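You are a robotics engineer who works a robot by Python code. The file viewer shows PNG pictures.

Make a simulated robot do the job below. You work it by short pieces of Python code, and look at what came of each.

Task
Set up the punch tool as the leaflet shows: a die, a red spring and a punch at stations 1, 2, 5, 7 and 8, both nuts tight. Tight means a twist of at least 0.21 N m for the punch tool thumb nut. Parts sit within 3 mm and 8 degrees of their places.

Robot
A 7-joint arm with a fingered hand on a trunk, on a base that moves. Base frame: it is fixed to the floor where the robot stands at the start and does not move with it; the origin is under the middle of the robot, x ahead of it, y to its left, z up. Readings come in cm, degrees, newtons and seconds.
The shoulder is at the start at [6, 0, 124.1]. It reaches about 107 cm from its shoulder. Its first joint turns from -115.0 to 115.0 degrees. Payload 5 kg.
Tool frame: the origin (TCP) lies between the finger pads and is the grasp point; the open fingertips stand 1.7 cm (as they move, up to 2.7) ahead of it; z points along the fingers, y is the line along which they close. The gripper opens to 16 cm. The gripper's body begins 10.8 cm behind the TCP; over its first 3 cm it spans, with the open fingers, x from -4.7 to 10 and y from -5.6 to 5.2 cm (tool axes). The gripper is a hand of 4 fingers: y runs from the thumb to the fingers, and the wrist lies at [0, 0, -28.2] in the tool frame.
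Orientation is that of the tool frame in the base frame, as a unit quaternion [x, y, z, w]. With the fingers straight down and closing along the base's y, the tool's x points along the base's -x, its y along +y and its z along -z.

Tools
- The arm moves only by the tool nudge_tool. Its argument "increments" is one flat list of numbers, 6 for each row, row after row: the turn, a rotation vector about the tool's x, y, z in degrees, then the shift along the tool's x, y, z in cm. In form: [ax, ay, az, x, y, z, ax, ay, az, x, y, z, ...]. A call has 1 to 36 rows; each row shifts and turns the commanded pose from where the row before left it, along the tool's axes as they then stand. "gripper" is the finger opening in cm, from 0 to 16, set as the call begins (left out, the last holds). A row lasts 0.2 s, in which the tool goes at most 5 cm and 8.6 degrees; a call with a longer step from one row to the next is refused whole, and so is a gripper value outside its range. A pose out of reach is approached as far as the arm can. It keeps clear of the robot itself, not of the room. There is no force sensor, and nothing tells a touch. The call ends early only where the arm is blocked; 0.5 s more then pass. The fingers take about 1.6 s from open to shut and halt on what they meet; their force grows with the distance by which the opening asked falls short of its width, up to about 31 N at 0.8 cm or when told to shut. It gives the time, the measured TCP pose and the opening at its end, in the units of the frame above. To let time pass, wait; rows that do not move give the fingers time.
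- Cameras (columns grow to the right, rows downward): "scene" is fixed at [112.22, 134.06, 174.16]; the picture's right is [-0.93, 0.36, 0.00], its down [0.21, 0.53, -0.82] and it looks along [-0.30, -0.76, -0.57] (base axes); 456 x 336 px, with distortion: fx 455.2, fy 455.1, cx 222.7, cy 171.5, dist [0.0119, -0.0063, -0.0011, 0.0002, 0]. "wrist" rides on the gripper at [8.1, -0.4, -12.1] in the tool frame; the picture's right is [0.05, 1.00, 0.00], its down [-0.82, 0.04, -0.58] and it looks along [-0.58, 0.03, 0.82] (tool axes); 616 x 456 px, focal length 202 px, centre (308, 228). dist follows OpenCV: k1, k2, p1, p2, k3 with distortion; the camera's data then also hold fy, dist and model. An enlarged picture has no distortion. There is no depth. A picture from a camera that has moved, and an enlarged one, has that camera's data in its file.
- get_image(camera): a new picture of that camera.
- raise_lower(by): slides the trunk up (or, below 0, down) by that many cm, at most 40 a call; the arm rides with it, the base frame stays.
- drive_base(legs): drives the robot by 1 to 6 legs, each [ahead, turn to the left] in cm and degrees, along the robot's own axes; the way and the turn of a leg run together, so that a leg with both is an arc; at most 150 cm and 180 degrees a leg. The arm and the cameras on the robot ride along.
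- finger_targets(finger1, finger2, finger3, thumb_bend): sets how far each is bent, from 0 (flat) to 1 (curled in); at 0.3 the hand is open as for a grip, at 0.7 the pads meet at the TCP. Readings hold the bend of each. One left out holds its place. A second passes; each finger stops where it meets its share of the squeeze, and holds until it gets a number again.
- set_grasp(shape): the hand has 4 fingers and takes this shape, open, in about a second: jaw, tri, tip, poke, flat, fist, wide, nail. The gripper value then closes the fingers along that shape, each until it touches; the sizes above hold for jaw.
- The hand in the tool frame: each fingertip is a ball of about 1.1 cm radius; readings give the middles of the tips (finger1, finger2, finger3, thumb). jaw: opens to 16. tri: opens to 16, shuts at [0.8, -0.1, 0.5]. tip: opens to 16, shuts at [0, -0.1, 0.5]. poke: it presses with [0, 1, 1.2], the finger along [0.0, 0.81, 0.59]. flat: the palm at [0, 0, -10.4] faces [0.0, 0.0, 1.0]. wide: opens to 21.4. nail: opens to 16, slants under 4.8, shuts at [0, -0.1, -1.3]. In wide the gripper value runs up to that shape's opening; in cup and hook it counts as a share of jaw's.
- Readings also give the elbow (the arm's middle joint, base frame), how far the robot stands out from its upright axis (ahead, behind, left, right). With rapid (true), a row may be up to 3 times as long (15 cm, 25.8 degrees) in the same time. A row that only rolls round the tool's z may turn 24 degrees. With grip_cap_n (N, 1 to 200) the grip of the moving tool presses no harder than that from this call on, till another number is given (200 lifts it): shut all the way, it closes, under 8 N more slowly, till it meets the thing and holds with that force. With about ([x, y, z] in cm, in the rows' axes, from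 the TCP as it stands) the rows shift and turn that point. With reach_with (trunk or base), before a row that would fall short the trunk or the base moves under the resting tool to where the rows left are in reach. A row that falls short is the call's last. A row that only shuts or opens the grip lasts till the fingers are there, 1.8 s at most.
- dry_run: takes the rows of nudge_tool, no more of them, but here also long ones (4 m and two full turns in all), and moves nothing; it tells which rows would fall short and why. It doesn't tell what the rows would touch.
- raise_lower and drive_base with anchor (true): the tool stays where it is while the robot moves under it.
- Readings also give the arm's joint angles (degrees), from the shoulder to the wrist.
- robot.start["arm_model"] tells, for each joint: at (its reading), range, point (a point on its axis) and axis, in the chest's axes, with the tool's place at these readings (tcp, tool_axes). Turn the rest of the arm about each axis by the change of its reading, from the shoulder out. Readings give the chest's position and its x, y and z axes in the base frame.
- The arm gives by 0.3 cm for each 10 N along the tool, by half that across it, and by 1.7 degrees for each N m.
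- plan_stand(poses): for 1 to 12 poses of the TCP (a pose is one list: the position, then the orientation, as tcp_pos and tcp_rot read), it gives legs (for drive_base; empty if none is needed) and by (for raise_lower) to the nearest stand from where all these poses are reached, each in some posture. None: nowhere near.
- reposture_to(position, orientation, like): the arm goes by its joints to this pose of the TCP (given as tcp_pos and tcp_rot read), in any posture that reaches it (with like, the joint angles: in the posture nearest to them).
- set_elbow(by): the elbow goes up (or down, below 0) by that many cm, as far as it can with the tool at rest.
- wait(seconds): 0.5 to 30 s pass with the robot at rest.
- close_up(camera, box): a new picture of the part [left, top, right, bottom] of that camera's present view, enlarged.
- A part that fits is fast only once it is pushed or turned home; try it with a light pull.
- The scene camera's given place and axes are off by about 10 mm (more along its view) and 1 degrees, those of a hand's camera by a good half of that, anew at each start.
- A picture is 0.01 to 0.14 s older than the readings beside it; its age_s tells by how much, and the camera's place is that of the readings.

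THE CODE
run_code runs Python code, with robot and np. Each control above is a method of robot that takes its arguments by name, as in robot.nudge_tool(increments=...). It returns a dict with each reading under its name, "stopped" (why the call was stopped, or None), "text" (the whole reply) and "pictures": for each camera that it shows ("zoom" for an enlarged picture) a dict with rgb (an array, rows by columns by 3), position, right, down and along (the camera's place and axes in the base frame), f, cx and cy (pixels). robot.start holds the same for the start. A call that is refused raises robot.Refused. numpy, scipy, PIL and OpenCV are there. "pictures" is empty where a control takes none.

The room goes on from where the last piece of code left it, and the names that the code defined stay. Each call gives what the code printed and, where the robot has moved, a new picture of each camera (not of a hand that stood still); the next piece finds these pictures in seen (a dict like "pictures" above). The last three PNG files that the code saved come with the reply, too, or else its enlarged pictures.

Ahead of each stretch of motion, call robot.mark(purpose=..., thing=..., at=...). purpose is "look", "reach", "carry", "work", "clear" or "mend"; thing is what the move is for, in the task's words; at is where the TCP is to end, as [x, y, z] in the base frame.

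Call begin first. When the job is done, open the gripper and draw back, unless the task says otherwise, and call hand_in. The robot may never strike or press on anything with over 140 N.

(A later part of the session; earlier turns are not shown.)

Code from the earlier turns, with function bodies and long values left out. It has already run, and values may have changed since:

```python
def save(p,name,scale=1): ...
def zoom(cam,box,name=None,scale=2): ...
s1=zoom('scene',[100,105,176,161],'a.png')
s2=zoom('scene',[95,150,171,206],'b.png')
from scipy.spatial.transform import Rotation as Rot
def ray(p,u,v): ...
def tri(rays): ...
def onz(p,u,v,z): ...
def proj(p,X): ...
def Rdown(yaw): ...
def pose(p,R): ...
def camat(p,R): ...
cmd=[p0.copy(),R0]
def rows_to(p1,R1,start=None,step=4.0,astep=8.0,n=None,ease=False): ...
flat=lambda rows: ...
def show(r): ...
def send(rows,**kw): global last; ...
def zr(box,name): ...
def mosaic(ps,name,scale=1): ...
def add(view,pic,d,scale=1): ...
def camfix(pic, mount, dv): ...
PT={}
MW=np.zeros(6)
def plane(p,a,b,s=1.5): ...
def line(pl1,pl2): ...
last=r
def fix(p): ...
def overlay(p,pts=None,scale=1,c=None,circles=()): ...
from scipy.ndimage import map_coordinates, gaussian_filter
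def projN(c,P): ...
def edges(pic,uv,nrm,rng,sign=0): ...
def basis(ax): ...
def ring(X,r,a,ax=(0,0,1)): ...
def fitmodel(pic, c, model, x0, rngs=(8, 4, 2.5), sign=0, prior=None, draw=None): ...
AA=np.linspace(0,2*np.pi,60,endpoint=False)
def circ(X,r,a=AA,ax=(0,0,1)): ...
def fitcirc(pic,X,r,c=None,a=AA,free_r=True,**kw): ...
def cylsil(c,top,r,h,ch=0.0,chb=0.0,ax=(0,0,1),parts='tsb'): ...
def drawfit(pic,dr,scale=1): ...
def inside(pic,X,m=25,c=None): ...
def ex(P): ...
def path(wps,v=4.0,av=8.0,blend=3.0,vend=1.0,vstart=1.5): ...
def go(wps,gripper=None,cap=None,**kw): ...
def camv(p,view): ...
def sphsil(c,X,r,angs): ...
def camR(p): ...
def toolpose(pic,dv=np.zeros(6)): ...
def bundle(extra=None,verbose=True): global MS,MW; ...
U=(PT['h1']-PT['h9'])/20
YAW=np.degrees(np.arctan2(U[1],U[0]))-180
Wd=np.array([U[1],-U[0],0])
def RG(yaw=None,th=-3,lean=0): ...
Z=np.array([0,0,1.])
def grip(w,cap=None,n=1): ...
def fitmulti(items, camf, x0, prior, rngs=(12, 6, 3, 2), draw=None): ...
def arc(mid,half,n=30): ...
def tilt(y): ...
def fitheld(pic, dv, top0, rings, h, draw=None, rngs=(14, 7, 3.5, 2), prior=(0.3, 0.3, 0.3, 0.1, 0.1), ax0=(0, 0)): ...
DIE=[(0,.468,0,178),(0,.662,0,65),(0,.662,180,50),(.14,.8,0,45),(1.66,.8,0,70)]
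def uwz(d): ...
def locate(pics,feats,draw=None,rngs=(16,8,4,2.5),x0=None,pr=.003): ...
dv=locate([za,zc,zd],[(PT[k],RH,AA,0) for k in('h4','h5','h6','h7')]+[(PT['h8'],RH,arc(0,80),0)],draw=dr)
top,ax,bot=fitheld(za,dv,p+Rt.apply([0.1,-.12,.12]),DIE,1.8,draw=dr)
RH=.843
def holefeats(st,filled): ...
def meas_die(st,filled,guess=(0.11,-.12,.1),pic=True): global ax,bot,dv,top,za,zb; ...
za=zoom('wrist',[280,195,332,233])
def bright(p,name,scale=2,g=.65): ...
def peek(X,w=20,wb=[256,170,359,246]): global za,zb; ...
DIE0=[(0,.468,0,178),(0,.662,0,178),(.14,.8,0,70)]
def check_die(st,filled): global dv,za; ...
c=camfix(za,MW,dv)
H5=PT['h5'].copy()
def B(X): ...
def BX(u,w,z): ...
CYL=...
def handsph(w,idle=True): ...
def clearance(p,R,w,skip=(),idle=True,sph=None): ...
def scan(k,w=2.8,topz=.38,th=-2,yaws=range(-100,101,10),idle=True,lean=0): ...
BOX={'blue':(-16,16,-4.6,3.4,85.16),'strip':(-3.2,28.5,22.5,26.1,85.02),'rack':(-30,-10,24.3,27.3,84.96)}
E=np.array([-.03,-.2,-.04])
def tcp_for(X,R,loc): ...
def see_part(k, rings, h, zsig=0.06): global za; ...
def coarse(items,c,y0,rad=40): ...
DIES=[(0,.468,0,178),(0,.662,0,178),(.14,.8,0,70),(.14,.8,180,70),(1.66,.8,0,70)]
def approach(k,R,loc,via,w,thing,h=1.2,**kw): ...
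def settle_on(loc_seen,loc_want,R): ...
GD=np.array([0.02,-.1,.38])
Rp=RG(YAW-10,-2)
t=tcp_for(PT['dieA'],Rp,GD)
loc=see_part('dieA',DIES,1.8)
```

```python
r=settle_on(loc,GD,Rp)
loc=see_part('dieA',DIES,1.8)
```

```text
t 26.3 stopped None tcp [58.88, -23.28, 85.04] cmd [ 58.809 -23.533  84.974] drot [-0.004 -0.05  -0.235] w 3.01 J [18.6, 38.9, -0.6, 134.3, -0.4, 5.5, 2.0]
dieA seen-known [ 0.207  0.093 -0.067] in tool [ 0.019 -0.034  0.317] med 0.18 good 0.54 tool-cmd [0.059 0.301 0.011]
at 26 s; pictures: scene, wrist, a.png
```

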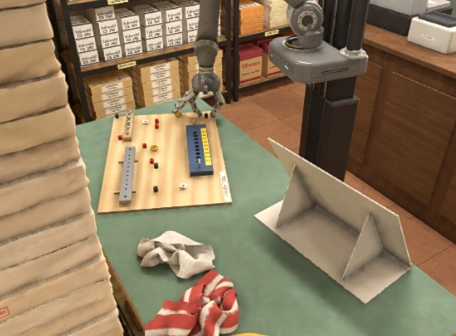

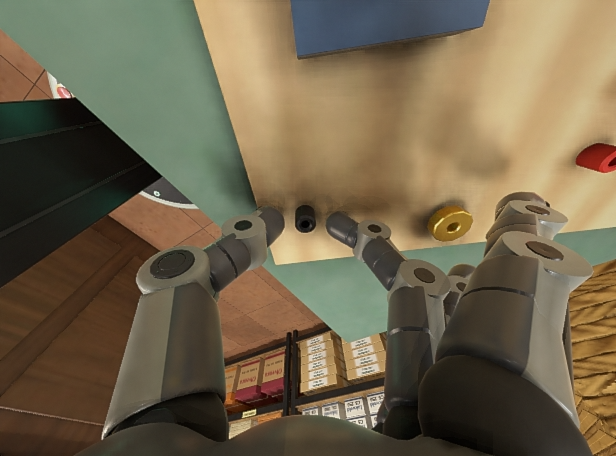

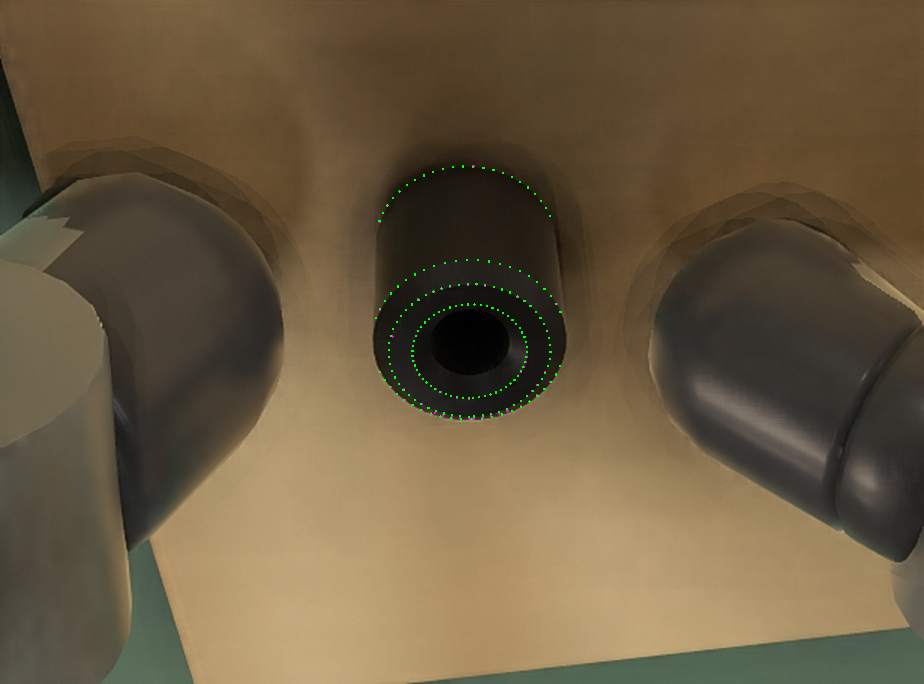

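```python
def updE():
    global E
    w0=robot.get_image(camera='wrist')['pictures']['wrist'];E=(toolpose(w0)[0]+np.array(last['tcp_pos']))/2-cmd[0];return E
r=grip(0.8,8);del CYL['dieA']
assert 1.1<r['gripper_width']<1.7
R=RG(YAW,-2);updE()
tgt=tcp_for(PT['h7']+(0.9+1.8)*Z,R,[.02,-.1,.28])
robot.mark(purpose='carry',thing='die',at=list(tgt))
up=cmd[0].copy();up[2]=92.3;mid=tgt.copy();mid[2]=up[2]
r=go([(up,Rp),(mid,R),(tgt,R)],vstart=.8,vend=.7,blend=2.5);print(r['fingertips'])
d=meas_die(7,[8],guess=(.02,-.1,.28))
```

```text
t 27.8 stopped None tcp [58.85, -23.28, 85.06] cmd [ 58.809 -23.533  84.974] drot [-0.1   -0.11  -0.332] w 1.46 J [18.6, 38.8, -0.6, 134.4, -0.3, 5.5, 2.0]
[[2.97, 11.14, -0.37], [-0.02, 1.58, 0.49], [-3.05, 10.96, -0.24], [0.08, -1.75, 0.29]] [0.13, 0.68, 0.14, 0.66]
t 30.5 stopped None tcp [69.56, -5.25, 88.03] cmd [69.369 -5.407 88.081] drot [ 0.121 -0.     0.131] w 1.46 J [-9.7, 39.0, -1.9, 120.8, -3.7, 21.3, 15.1]
[[2.97, 9.39, 0.56], [-0.02, 1.58, 0.49], [-2.97, 9.59, 0.42], [0.08, -1.75, 0.29]]
locate [-0.005 -0.033 -0.04 ] [ 0.112 -0.073 -0.149] med 0.20 good 0.85 n 6
tool-cmd [ 0.088  0.05  -0.14 ] [ 0.055  0.223 -0.11 ]
held top [69.259 -5.572 87.233] tilt u,w deg [ 2.173 -4.79 ] med 0.72 good 0.40
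top in tool [-0.258 -0.157  0.703] bottom - hole (u,w,z) [-0.546  0.216  0.285]
at 30 s; pictures: scene, wrist, a.png, b.png
```

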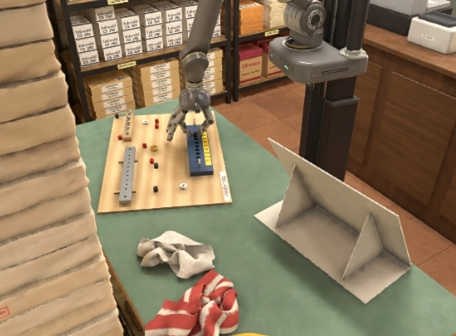

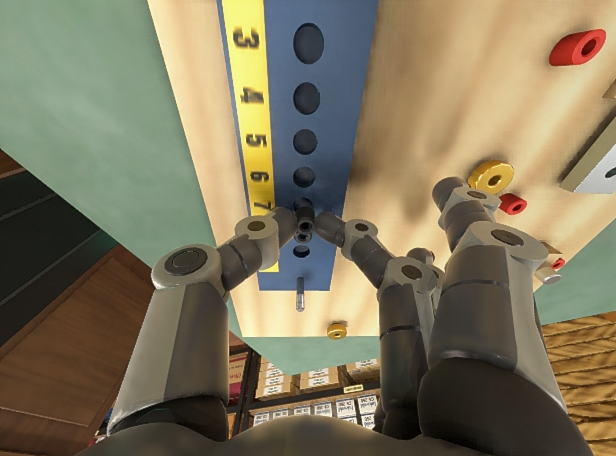

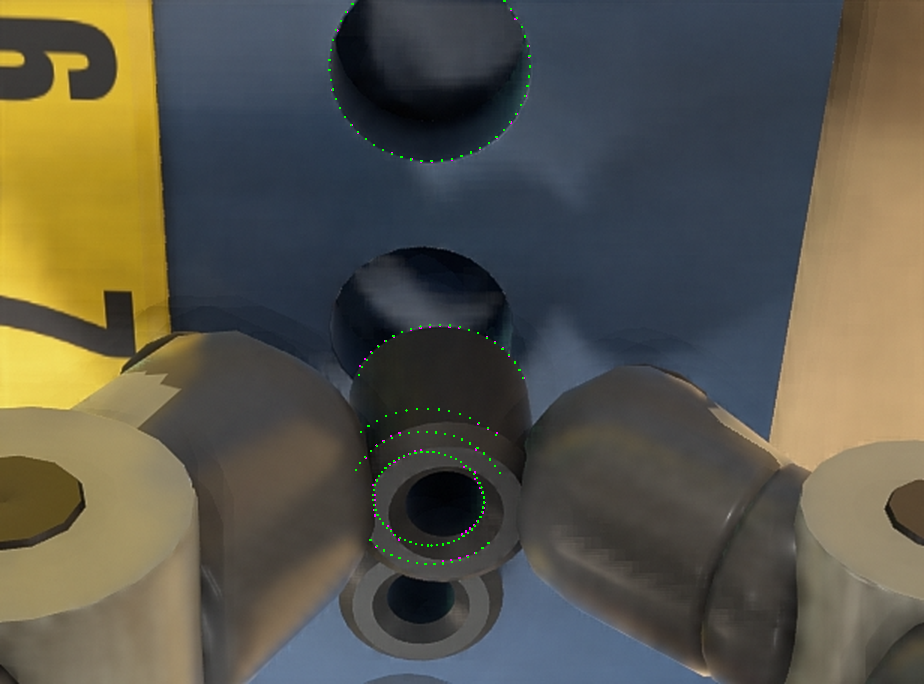

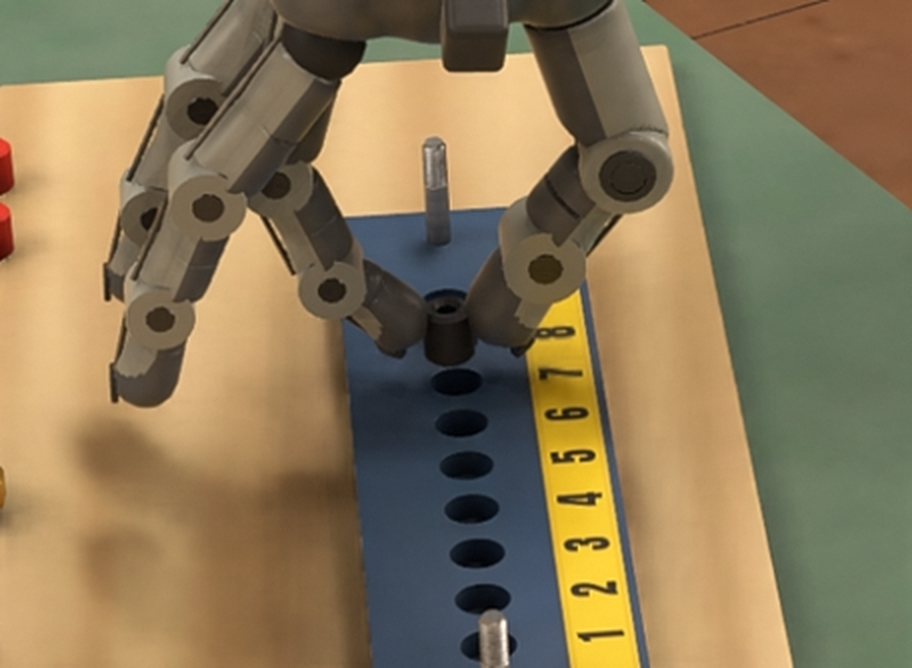

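```python
def coarse2(items,c,y0,rad=24):
    pic=items[0][0];g=[gaussian_filter(np.array(pic['rgb'][:,:,i],float),1.2) for i in range(3)]
    gx=[np.gradient(a,axis=1) for a in g];gy=[np.gradient(a,axis=0) for a in g]
    P=np.vstack([m(y0,c)[0] for _,m,_ in items]);T=np.vstack([m(y0,c)[1] for _,m,_ in items]);uv=projN(c,P);t=projN(c,P+T*1e-3)-uv;t/=np.linalg.norm(t,axis=1)[:,None]
    du,dv_=np.meshgrid(np.arange(-rad,rad+1,1.),np.arange(-rad,rad+1,1.));du=du.ravel();dv_=dv_.ravel()
    H,Wi=g[0].shape;I=np.clip(np.round(uv[None,:,1]+dv_[:,None]).astype(int),0,H-1);J=np.clip(np.round(uv[None,:,0]+du[:,None]).astype(int),0,Wi-1)
    m=np.sqrt(sum((a[I,J]*t[:,1]-b[I,J]*t[:,0])**2 for a,b in zip(gx,gy)));k=np.argmax(np.minimum(m,5).mean(1))
    L=(y0[:3]-c['position'])@c['along']/c['f'];y=np.array(y0,float);y[:3]+=L*(du[k]*c['right']+dv_[k]*c['down']);return y
def fitheld(pic,dv,top0,rings,h,draw=None,rngs=(4,3,2),prior=(.2,.2,.2,.1,.1),ax0=(0,0),rad=24,ncoarse=3):
    c=camfix(pic,MW,dv);d=c['position']-top0;a0=np.arctan2(d[1],d[0])
    items=[(pic,(lambda y,c,dz=dz,rad=rad_,m=m,hw=hw:circ(y[:3]-tilt(y)*dz,rad,a0+np.radians(m+np.linspace(-hw,hw,int(hw/3))),tilt(y))),0) for dz,rad_,m,hw in rings]
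    y0=np.r_[top0,ax0]
    if rad: y0=coarse2(items[:ncoarse],c,y0,rad)
    y,e,q=fitmulti(items,lambda p,x:c,y0,np.array(prior),rngs=rngs,draw=draw)
    print('held top',y[:3],'tilt u,w deg',np.degrees([tilt(y)@U,tilt(y)@Wd]),'med %.2f good %.2f'%(e,q));return y[:3],tilt(y),y[:3]-tilt(y)*h
d=meas_die(7,[8],guess=(.02,-.05,.25))
```

```text
locate [-0.005 -0.034 -0.04 ] [ 0.112 -0.073 -0.149] med 0.20 good 0.85 n 6
tool-cmd [ 0.088  0.05  -0.14 ] [ 0.055  0.222 -0.109]
held top [69.441 -5.385 87.758] tilt u,w deg [-0.28   1.252] med 0.11 good 0.91
top in tool [-0.03  -0.014  0.183] bottom - hole (u,w,z) [-0.241  0.153  0.802]
at 30 s; pictures: a.png, b.png
```

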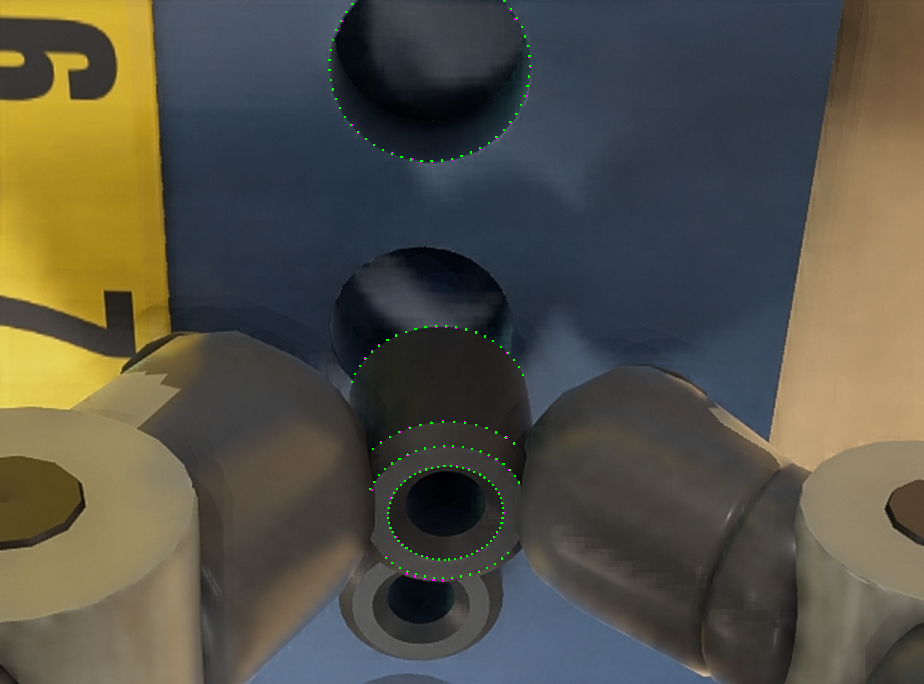

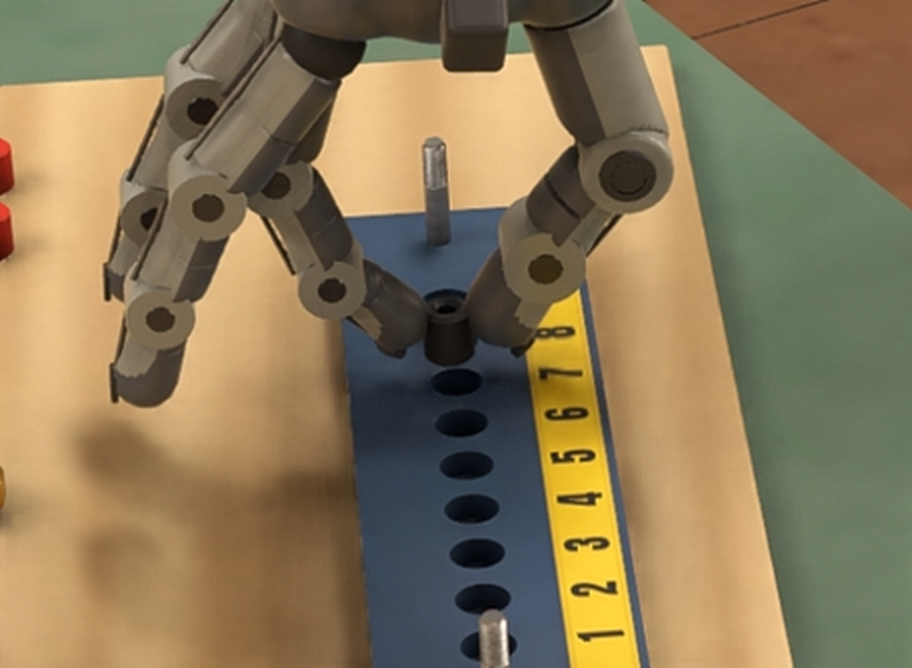

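```python
def keep_hold():
    global HT,HA
    p,Rt=toolpose(za,dv);HT=Rt.inv().apply(top-p);HA=Rt.inv().apply(ax)
def remeas(st,filled,h=1.8):
    global za,dv
    za=zoom('wrist',[256,170,359,246]);zc=zoom('wrist',[240,85,380,189]);zd=zoom('wrist',[240,5,380,109]);dr={}
    F=holefeats(st,filled)+([(PT['studL'],.31,AA,0)] if False else [])
    dv=locate([za,zc,zd],F,draw=dr,rngs=(20,10,5,2.5));p,Rt=toolpose(za,dv)
    top=p+Rt.apply(HT);d=top-h*Rt.apply(HA)-PT['h%d'%st];print('tool-cmd',p-cmd[0],'bottom - hole',uwz(d))
    bright(overlay(za,{},1.5,c=camfix(za,MW,dv),circles=[(top,.468)]),'a.png',1);return d
def lower(d,z,gain=1.,v=.6):
    t=cmd[0]-[gain*d[0],gain*d[1],d[2]-z]
    return go([(np.r_[t[:2],cmd[0][2]+.35*(t[2]-cmd[0][2])],cmd[1]),(t,cmd[1])],vstart=v*.8,vend=v*.6,v=v,blend=.1)
keep_hold();lower(d,.15,.9);d=remeas(7,[8])
```

```text
t 31.2 stopped None tcp [69.4, -5.06, 87.35] cmd [69.292 -5.162 87.429] drot [0.212 0.069 0.132] w 1.46 J [-9.9, 39.7, -1.9, 120.8, -3.4, 20.5, 15.5]
locate [ 0.017 -0.032 -0.051] [ 0.057 -0.018  0.033] med 0.21 good 0.86 n 6
tool-cmd [ 0.078 -0.016 -0.02 ] bottom - hole [-0.089  0.024  0.27 ]
at 31 s; pictures: scene, wrist, a.png
```

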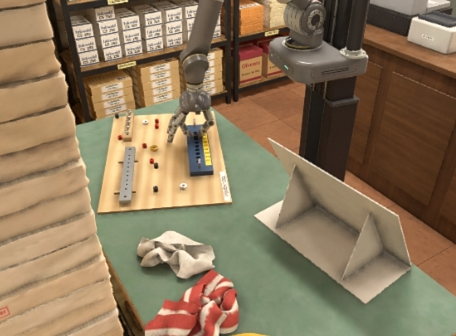

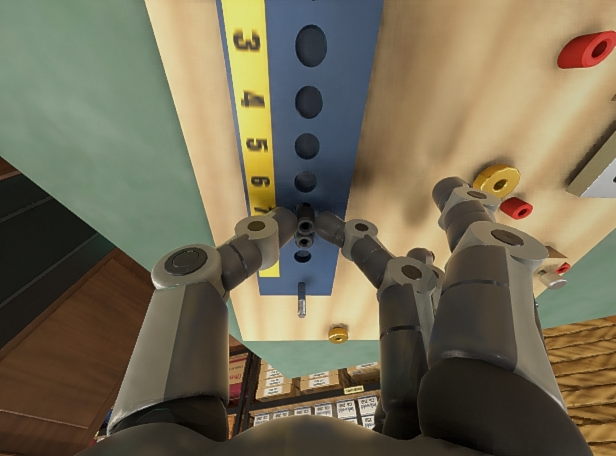

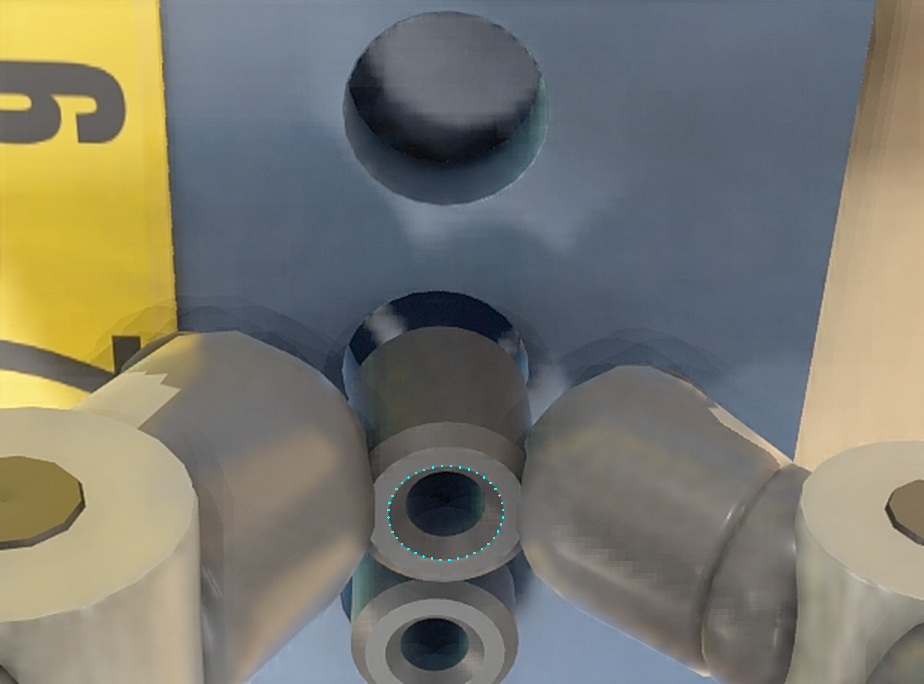

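```python
lower(d,-.15,.9,v=.3);d=remeas(7,[8])
if np.hypot(d[0],d[1])<.1 and d[2]<.03:
    robot.mark(purpose='clear',thing='die',at=list(cmd[0]));grip(2.8);check_die(7,[8]);CYL['d7']=[PT['h7']+.9*Z,.8]
```

```text
t 31.8 stopped None tcp [69.42, -5.11, 87.01] cmd [69.292 -5.079 87.008] drot [0.142 0.16  0.133] w 1.46 J [-9.9, 40.4, -1.8, 120.7, -3.2, 19.9, 15.6]
locate [ 0.089 -0.026  0.017] [-0.136 -0.034  0.003] med 0.21 good 0.85 n 6
tool-cmd [ 0.106 -0.129  0.046] bottom - hole [-0.11   0.06  -0.085]
at 32 s; pictures: scene, wrist, a.png
```

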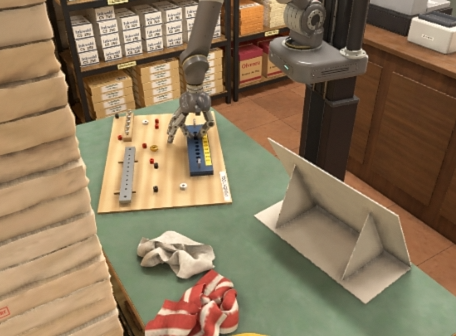

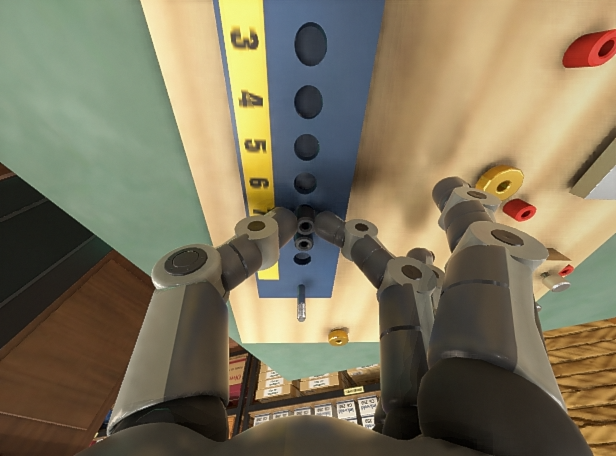

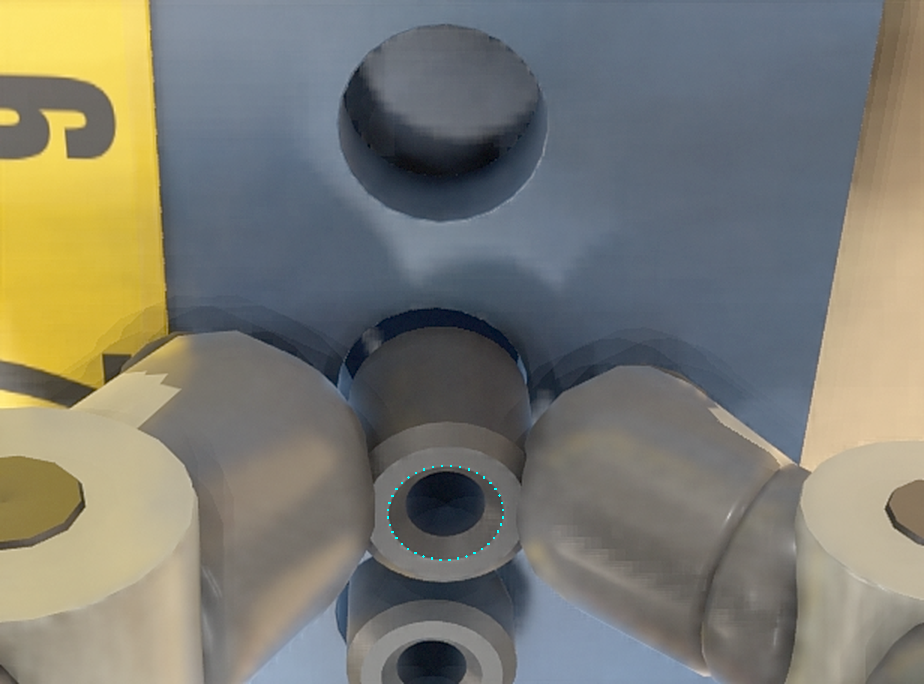

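```python
go([(cmd[0]-[d[0],d[1],.04],cmd[1])],v=.3,vstart=.3,vend=.3);d=remeas(7,[8])
if np.hypot(d[0],d[1])<.12 and d[2]<.03:
    robot.mark(purpose='clear',thing='die',at=list(cmd[0]));grip(2.8);check_die(7,[8]);CYL['d7']=[PT['h7']+.9*Z,.8]
```

```text
t 32.4 stopped None tcp [69.3, -4.87, 87.04] cmd [69.262 -4.957 86.968] drot [0.212 0.069 0.132] w 1.49 J [-10.1, 40.4, -1.9, 120.7, -3.2, 19.9, 15.8]
locate [ 0.081 -0.043  0.051] [ 0.004 -0.091 -0.072] med 0.23 good 0.81 n 6
tool-cmd [ 0.085 -0.151 -0.031] bottom - hole [-0.026 -0.018 -0.202]
t 33.8 stopped None tcp [69.23, -4.91, 86.92] cmd [69.262 -4.957 86.968] drot [0.212 0.069 0.132] w 2.92 J [-10.0, 40.3, -1.8, 120.6, -3.3, 20.2, 15.6]
[[3.02, 12.38, -1.44], [0.06, 2.4, 0.56], [-3.05, 12.36, -1.46], [-0.02, -2.7, 0.42]] [0.02, 0.63, 0.03, 0.62]
locate [ 0.068 -0.027  0.055] [-0.106 -0.189 -0.106] med 0.24 good 0.82 n 6
held top [69.392 -5.107 86.033] tilt u,w deg [0.01  0.045] med 0.11 good 0.97
top - hole [0.005 0.073 0.877]
at 34 s; pictures: scene, wrist, a.png
```

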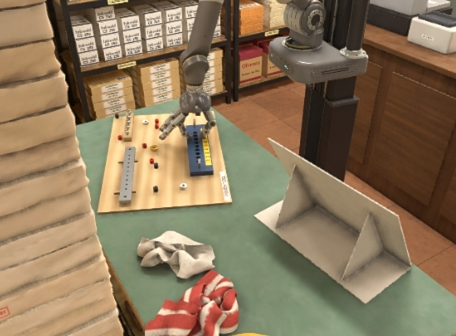

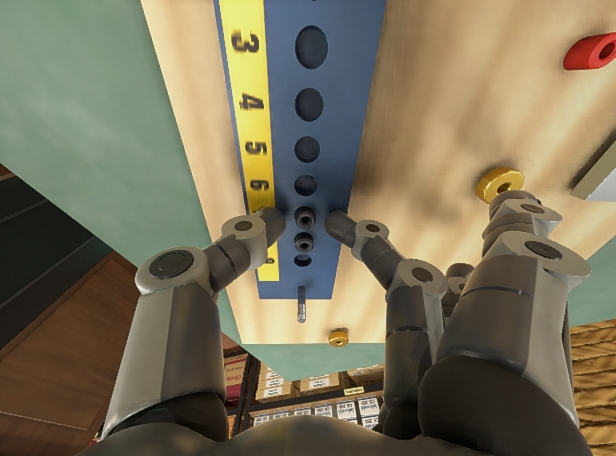

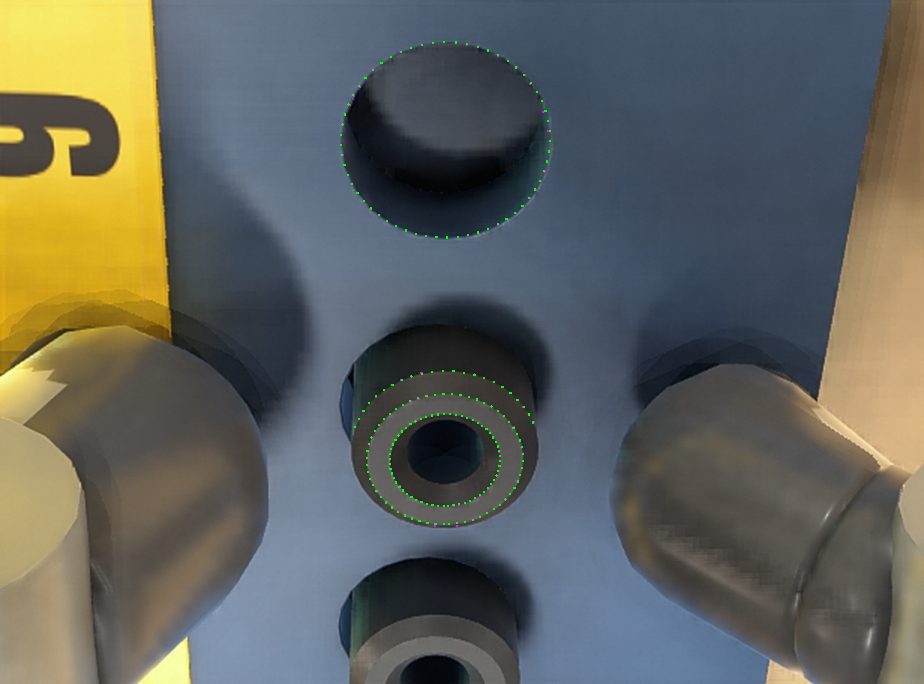

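```python
def checkpath(wps,w,skip=(),idle=False,sph=None,**kw):
    p,R=cmd;best=(9,None);first=None
    for i,row in enumerate(path(wps,**kw)):
        for f in(.5,.5):
            p=p+R.apply(row[3:])*f;R=R*Rot.from_rotvec(np.radians(row[:3])*f);c=clearance(p+E,R,w,skip,idle,sph)
            if c[0]<best[0]: best=(c[0],c[1],i)
    print('path clearance',best,robot.dry_run(increments=flat(path(wps,**kw)[:36]))['text'].split('\n')[0]);return best
def pick(k,Rp,G,rings,w,thing,zt=91.5,skip=(),h=1.2,minc=.25):
    updE();tgt=tcp_for(PT[k],Rp,G);up=cmd[0].copy();up[2]=zt
    wps=[(up,cmd[1]),(np.r_[tgt[:2],zt],Rp),(tgt+h*Z,Rp)]
    c=checkpath(wps,w,skip=(k,)+tuple(skip));assert c[0]>minc,c
    robot.mark(purpose='reach',thing=thing,at=list(tgt));r=go(wps,gripper=w);assert not r['stopped']
    return see_part(k,rings,0)
GD=np.array([0.02,-.05,.42])
Rp=RG(YAW+45,-2)
loc=pick('dieB',Rp,GD,DIES,2.8,'die',skip=('blue','d7','d8'))
```

```text
path clearance (1.65, 'rack', 13) every row is in reach
t 37.1 stopped None tcp [93.14, -36.74, 86.28] cmd [ 93.12  -37.068  86.318] drot [0.026 0.475 0.183] w 2.71 J [24.6, 72.7, 9.6, 49.9, -27.0, 67.0, -66.7]
dieB seen-known [-0.083  0.031  0.159] in tool [-0.179 -0.038  1.426] med 0.14 good 0.70 tool-cmd [-0.029  0.104  0.008]
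at 37 s; pictures: scene, wrist, a.png
```

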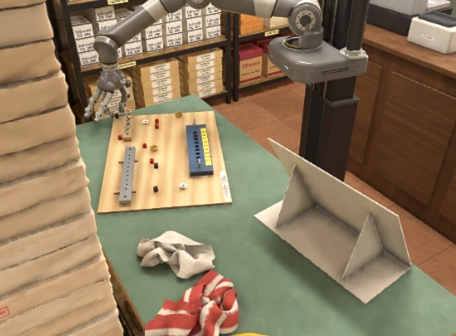

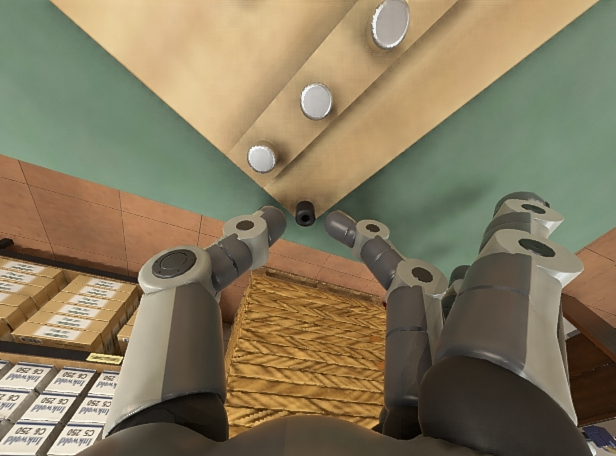

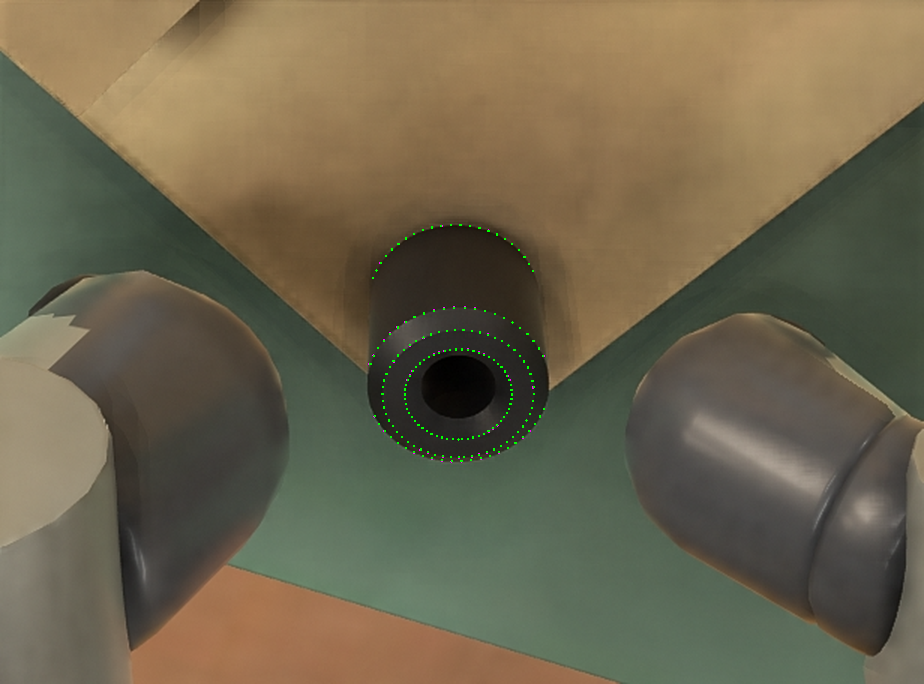

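```python
def take(k,loc,G,rings,wmin,wmax,cap=8,tol=(.17,.3,.17),to=0):
    settle_on(loc,G,cmd[1]);loc=see_part(k,rings,0)
    if np.any(np.abs(loc-G)>tol):
        go([(cmd[0]+cmd[1].apply(loc-G),cmd[1])],v=.4,vstart=.4,vend=.4);loc=see_part(k,rings,0)
    r=grip(to,cap);assert wmin<r['gripper_width']<wmax;CYL.pop(k,None);return loc
def carry(X,R,hold,thing,zt=91.5,w=1.6,skip=(),minc=.25):
    updE();tgt=tcp_for(X,R,hold);up=cmd[0].copy();up[2]=zt
    wps=[(up,cmd[1]),(np.r_[tgt[:2],max(zt,tgt[2]+1)],R),(tgt,R)];kw=dict(vstart=.9,vend=.7,blend=2.5)
    c=checkpath(wps,w,skip=skip,**kw)
    robot.mark(purpose='carry',thing=thing,at=list(tgt));r=go(wps,**kw);assert not r['stopped'];return r
loc=take('dieB',loc,GD,DIES,1.1,1.7)
g=loc+[-.03,0,-.1]
r=carry(PT['h5']+(0.8+1.8)*Z,RG(YAW,-2),g,'die')
d=meas_die(5,[7,8],guess=g)
```

```text
t 37.9 stopped None tcp [93.17, -37.14, 85.2] cmd [ 93.26  -37.218  85.314] drot [0.026 0.475 0.183] w 2.71 J [24.6, 74.1, 9.5, 48.5, -27.0, 66.9, -67.0]
dieB seen-known [-0.171 -0.017  0.   ] in tool [0.144 0.044 0.466] med 0.13 good 0.66 tool-cmd [-0.122 -0.12  -0.109]
t 39.4 stopped None tcp [93.18, -37.15, 85.18] cmd [ 93.26  -37.218  85.314] drot [0.026 0.475 0.183] w 1.08 J [24.6, 74.2, 9.5, 48.5, -27.0, 66.9, -67.0]
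[[2.97, 11.21, -0.39], [-0.06, 1.56, 0.53], [-2.96, 11.1, -0.39], [0.02, -1.85, 0.4]] [0.12, 0.68, 0.13, 0.67]
Traceback (most recent call last):
  File "code40", line 12, in <module>
    loc=take('dieB',loc,GD,DIES,1.1,1.7)
  File "code40", line 6, in take
    r=grip(to,cap);assert wmin<r['gripper_width']<wmax;CYL.pop(k,None);return loc
                          ^^^^^^^^^^^^^^^^^^^^^^^^^^^^
AssertionError
at 39 s; pictures: scene, wrist, a.png
```

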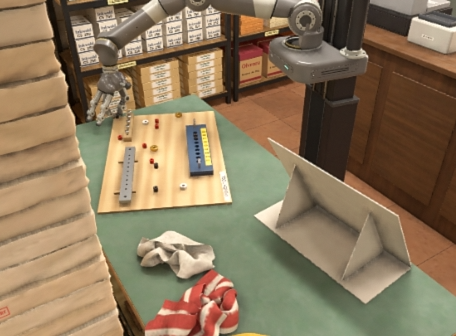

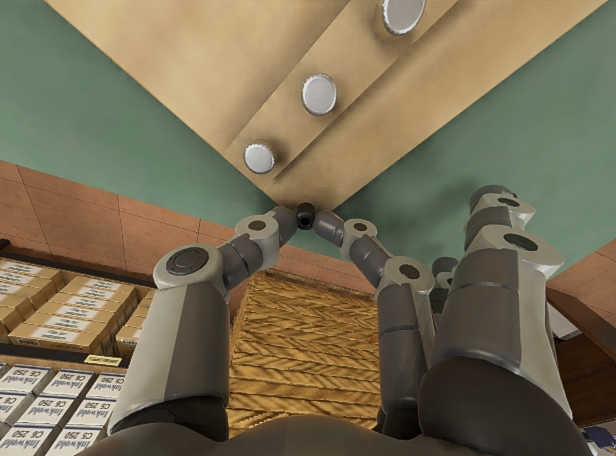

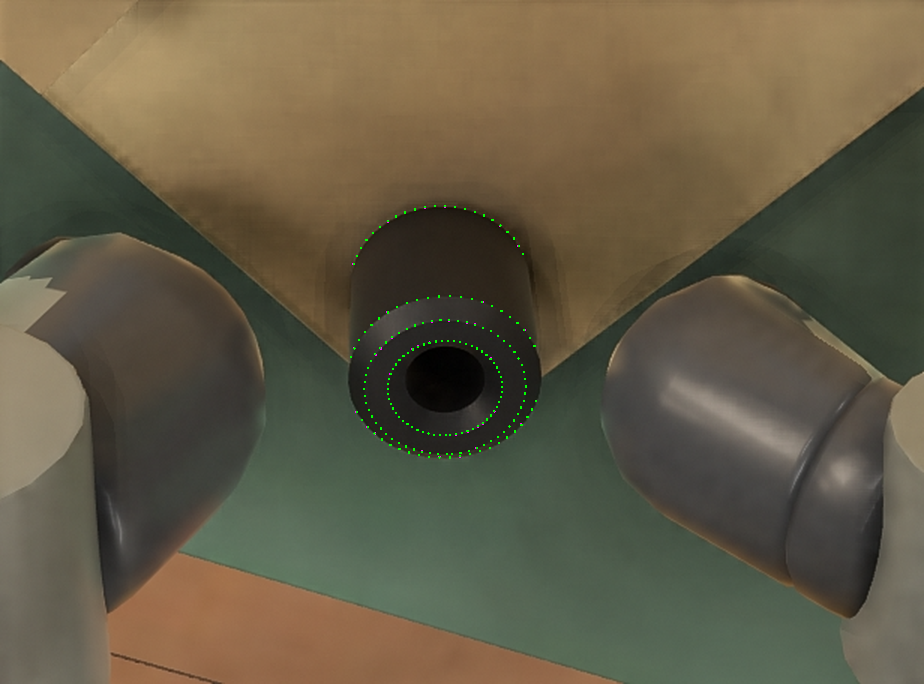

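```python
za=zoom('wrist',[256,170,359,246]);dr={};dv=np.zeros(6);p,Rt=toolpose(za)
top,ax,bot=fitheld(za,dv,p+Rt.apply([.14,0,.4]),DIE,1.8,draw=dr)
print(Rt.inv().apply(top-p));bright(drawfit(za,dr[id(za)],2),'a.png',1)
```

```text
held top [ 93.008 -37.184  84.753] tilt u,w deg [-1.691 -2.777] med 0.13 good 0.60
[ 0.213 -0.053  0.423]
at 39 s; pictures: a.png
```

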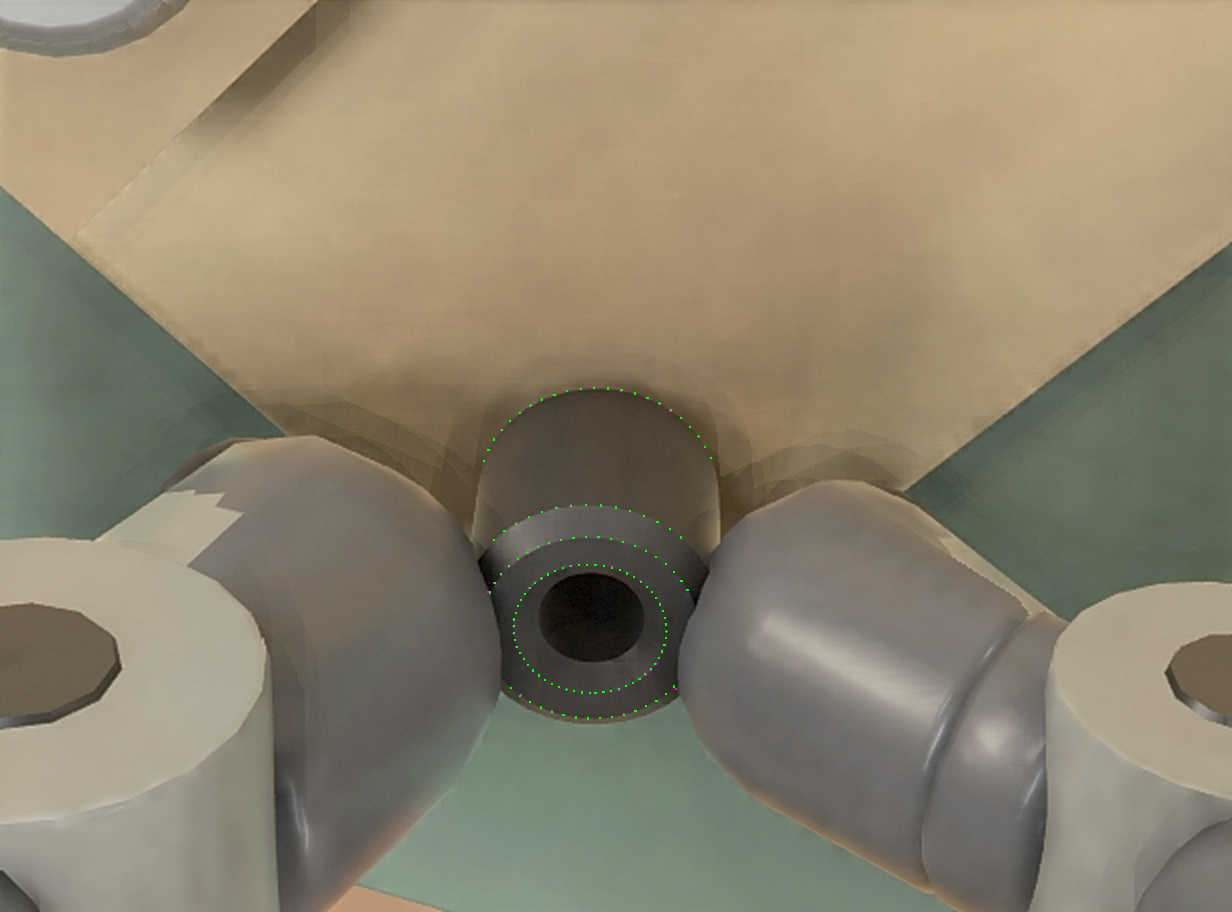

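```python
CYL.pop('dieB');g=Rt.inv().apply(top-p)
r=carry(PT['h5']+(0.8+1.8)*Z,RG(YAW,-2),g,'die')
d=meas_die(5,[7,8],guess=g)
```

```text
path clearance (1.28, 'blue', 15) every row is in reach
t 43.1 stopped None tcp [70.87, -0.51, 88.3] cmd [70.69  -0.446 88.317] drot [0.393 0.209 0.134] w 1.05 J [-14.3, 39.8, -0.9, 117.2, -6.3, 24.8, 21.0]
locate [ 0.016 -0.009 -0.022] [-0.064 -0.095 -0.065] med 0.20 good 0.82 n 6
tool-cmd [ 0.12  -0.149 -0.05 ] [ 0.275  0.333 -0.014]
held top [70.837 -0.355 87.829] tilt u,w deg [ 0.792 -3.352] med 0.09 good 0.96
top in tool [ 0.237 -0.049  0.438] bottom - hole (u,w,z) [-0.055  0.346  0.875]
at 43 s; pictures: scene, wrist, a.png, b.png
```

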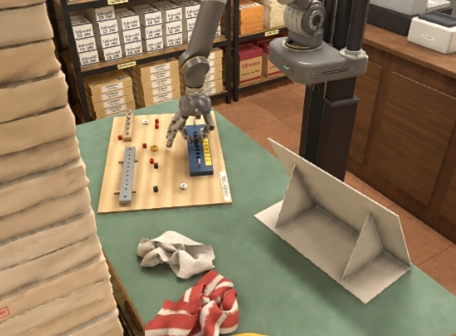

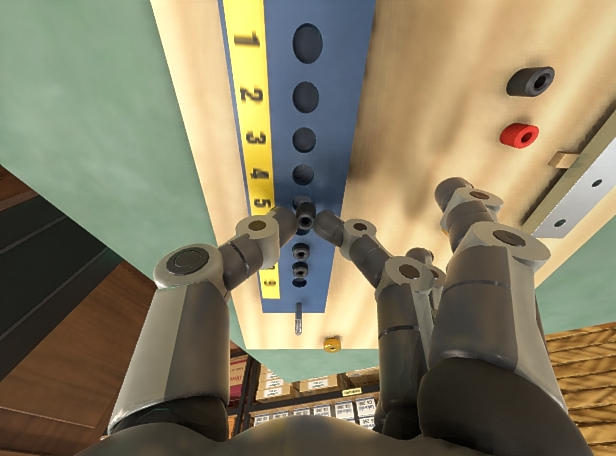

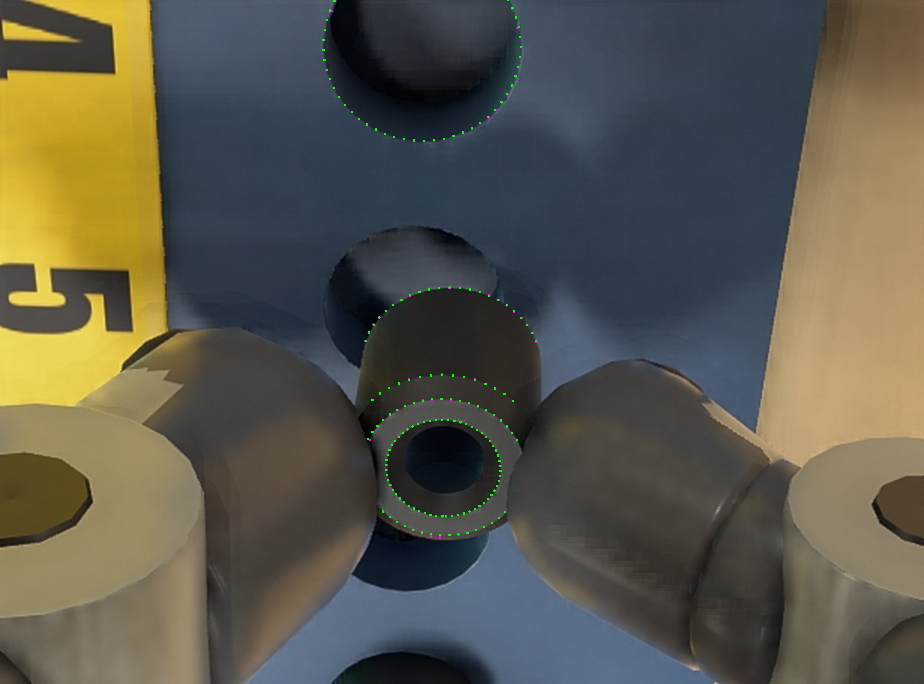

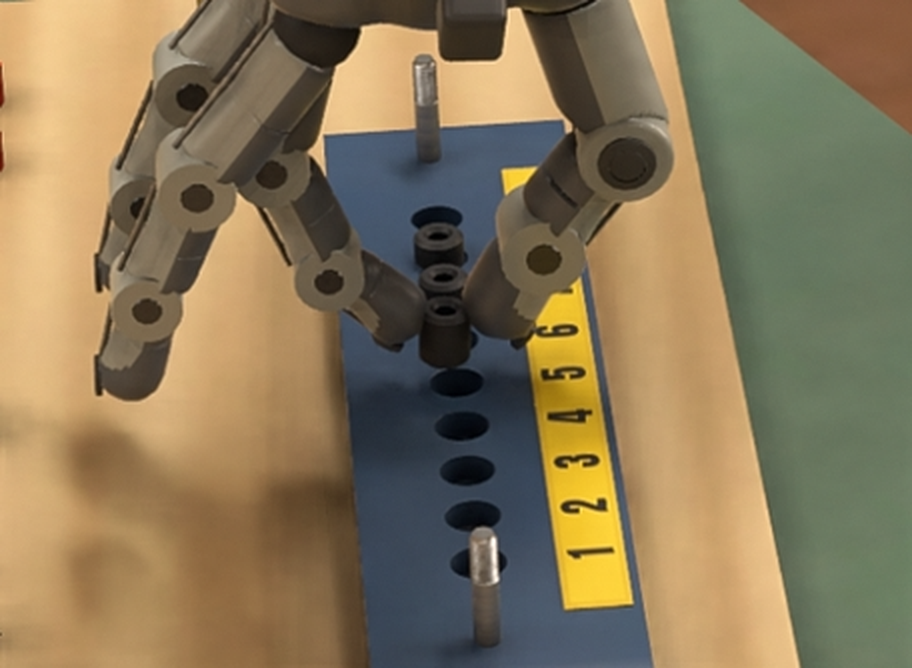

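```python
def lower(d,z,gain=1.,v=.6,straight=False,h=1.8):
    R1=cmd[1];t=cmd[0]-[gain*d[0],gain*d[1],d[2]-z]
    if straight:
        a=np.cross(ax,Z);dR=Rot.from_rotvec(a/max(np.linalg.norm(a),1e-9)*np.arcsin(np.linalg.norm(a)));R1=dR*cmd[1];b=HT-h*HA;t=t+cmd[1].apply(b)-R1.apply(b)
    return go([(np.r_[t[:2],cmd[0][2]+.35*(t[2]-cmd[0][2])],R1),(t,R1)],vstart=v*.8,vend=v*.6,v=v,blend=.1,av=3)
def put_die(st,filled,d):
    keep_hold();depth=min(.35,HT[2]+1.8-1.84);print('depth',depth)
    lower(d,.15,1.,straight=np.degrees(np.arccos(ax[2]))>1.8);d=remeas(st,filled)
    for i in range(3):
        lower(d,-depth,1.,v=.35);d=remeas(st,filled)
        if np.hypot(d[0],d[1])<.125 and d[2]<.0:
            robot.mark(purpose='clear',thing='die',at=list(cmd[0]));grip(2.8);check_die(st,filled);CYL['d%d'%st]=[PT['h%d'%st]+.9*Z,.8];return
        if d[2]>-depth+.2: print('held up');return
put_die(5,[7,8],d)
```

```text
depth 0.35
t 44.0 stopped None tcp [70.46, -0.34, 87.6] cmd [70.489 -0.367 87.59 ] drot [-0.081  0.183 -0.137] w 1.05 J [-11.2, 41.4, 1.5, 115.4, -5.9, 27.8, 17.9]
locate [ 0.094 -0.046  0.039] [-0.014 -0.144 -0.071] med 0.19 good 0.84 n 6
tool-cmd [ 0.004 -0.12  -0.01 ] bottom - hole [-0.003 -0.103  0.19 ]
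t 44.6 stopped None tcp [70.58, -0.31, 87.18] cmd [70.589 -0.391 87.05 ] drot [-0.081  0.184 -0.047] w 1.1 J [-11.2, 42.2, 1.5, 115.0, -5.8, 27.4, 18.0]
locate [ 0.124 -0.045  0.052] [ 0.022 -0.011 -0.06 ] med 0.21 good 0.84 n 6
tool-cmd [ 0.048 -0.108  0.086] bottom - hole [ 0.024  0.042 -0.254]
t 46.1 stopped None tcp [70.64, -0.34, 86.98] cmd [70.589 -0.391 87.05 ] drot [-0.081  0.184 -0.047] w 2.71 J [-11.2, 42.3, 1.5, 115.0, -5.8, 27.2, 18.0]
[[2.98, 12.29, -1.43], [-0.01, 2.37, 0.67], [-3.01, 12.47, -1.4], [0.03, -2.67, 0.38]] [0.03, 0.63, 0.03, 0.63]
locate [ 0.156 -0.054 -0.106] [ 0.002 -0.107 -0.05 ] med 0.24 good 0.84 n 6
held top [70.653 -0.258 86.032] tilt u,w deg [-0.162  0.06 ] med 0.08 good 0.99
top - hole [0.016 0.038 0.875]
at 46 s; pictures: scene, wrist, a.png
```

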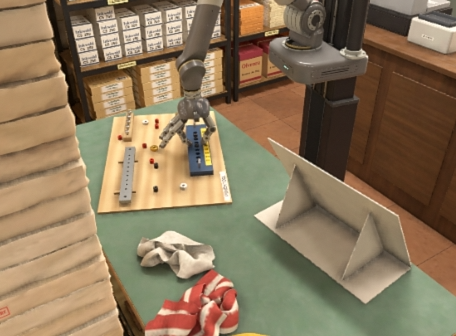

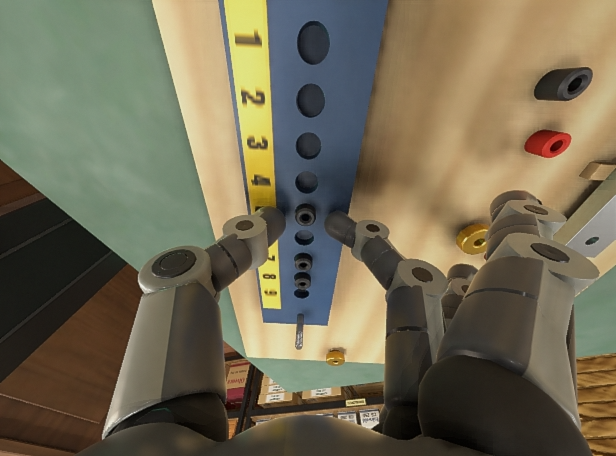

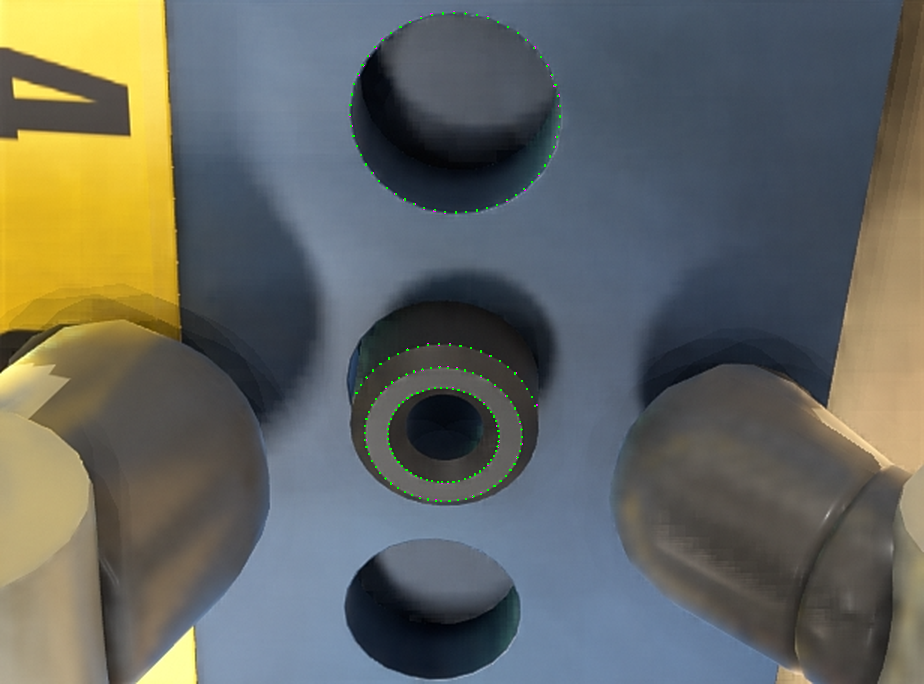

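```python
scan('dieC',topz=.3,th=-3,yaws=range(-30,31,10),idle=False);scan('dieD',topz=.3,th=-3,yaws=range(-30,31,10),idle=False)
GD=np.array([0.02,-.03,.30]);Rp=RG(YAW,-3)
loc=pick('dieC',Rp,GD,DIES,2.8,'die',zt=90.3,skip=('blue','d5'))
settle_on(loc,GD,cmd[1]);loc=see_part('dieC',DIES,0)
```

```text
dieC -30:0.2sp5 -20:0.7sp5 -10:1.1sp5 0:1.4strip 10:1.1strip 20:1.1strip 30:1.1strip
dieD -30:1.1strip -20:1.1strip -10:1.1strip 0:1.4strip 10:1.1strip 20:1.3strip 30:1.3strip
path clearance (1.79, 'sp5', 7) every row is in reach
t 48.2 stopped None tcp [87.29, 4.7, 86.17] cmd [87.227  4.577 86.257] drot [0.248 0.195 0.136] w 2.72 J [-16.2, 57.6, -1.6, 81.3, -11.3, 44.8, 17.2]
dieC seen-known [ 0.085 -0.003  0.011] in tool [-0.012 -0.045  1.397] med 0.10 good 0.89 tool-cmd [ 0.059  0.131 -0.109]
t 49.0 stopped None tcp [87.12, 4.61, 85.19] cmd [87.259  4.535 85.161] drot [0.248 0.195 0.136] w 2.72 J [-16.2, 58.5, -1.6, 81.3, -11.0, 43.7, 17.5]
dieC seen-known [-0.025  0.092  0.04 ] in tool [0.085 0.085 0.431] med 0.12 good 0.78 tool-cmd [-0.018 -0.027  0.046]
at 49 s; pictures: scene, wrist, a.png
```

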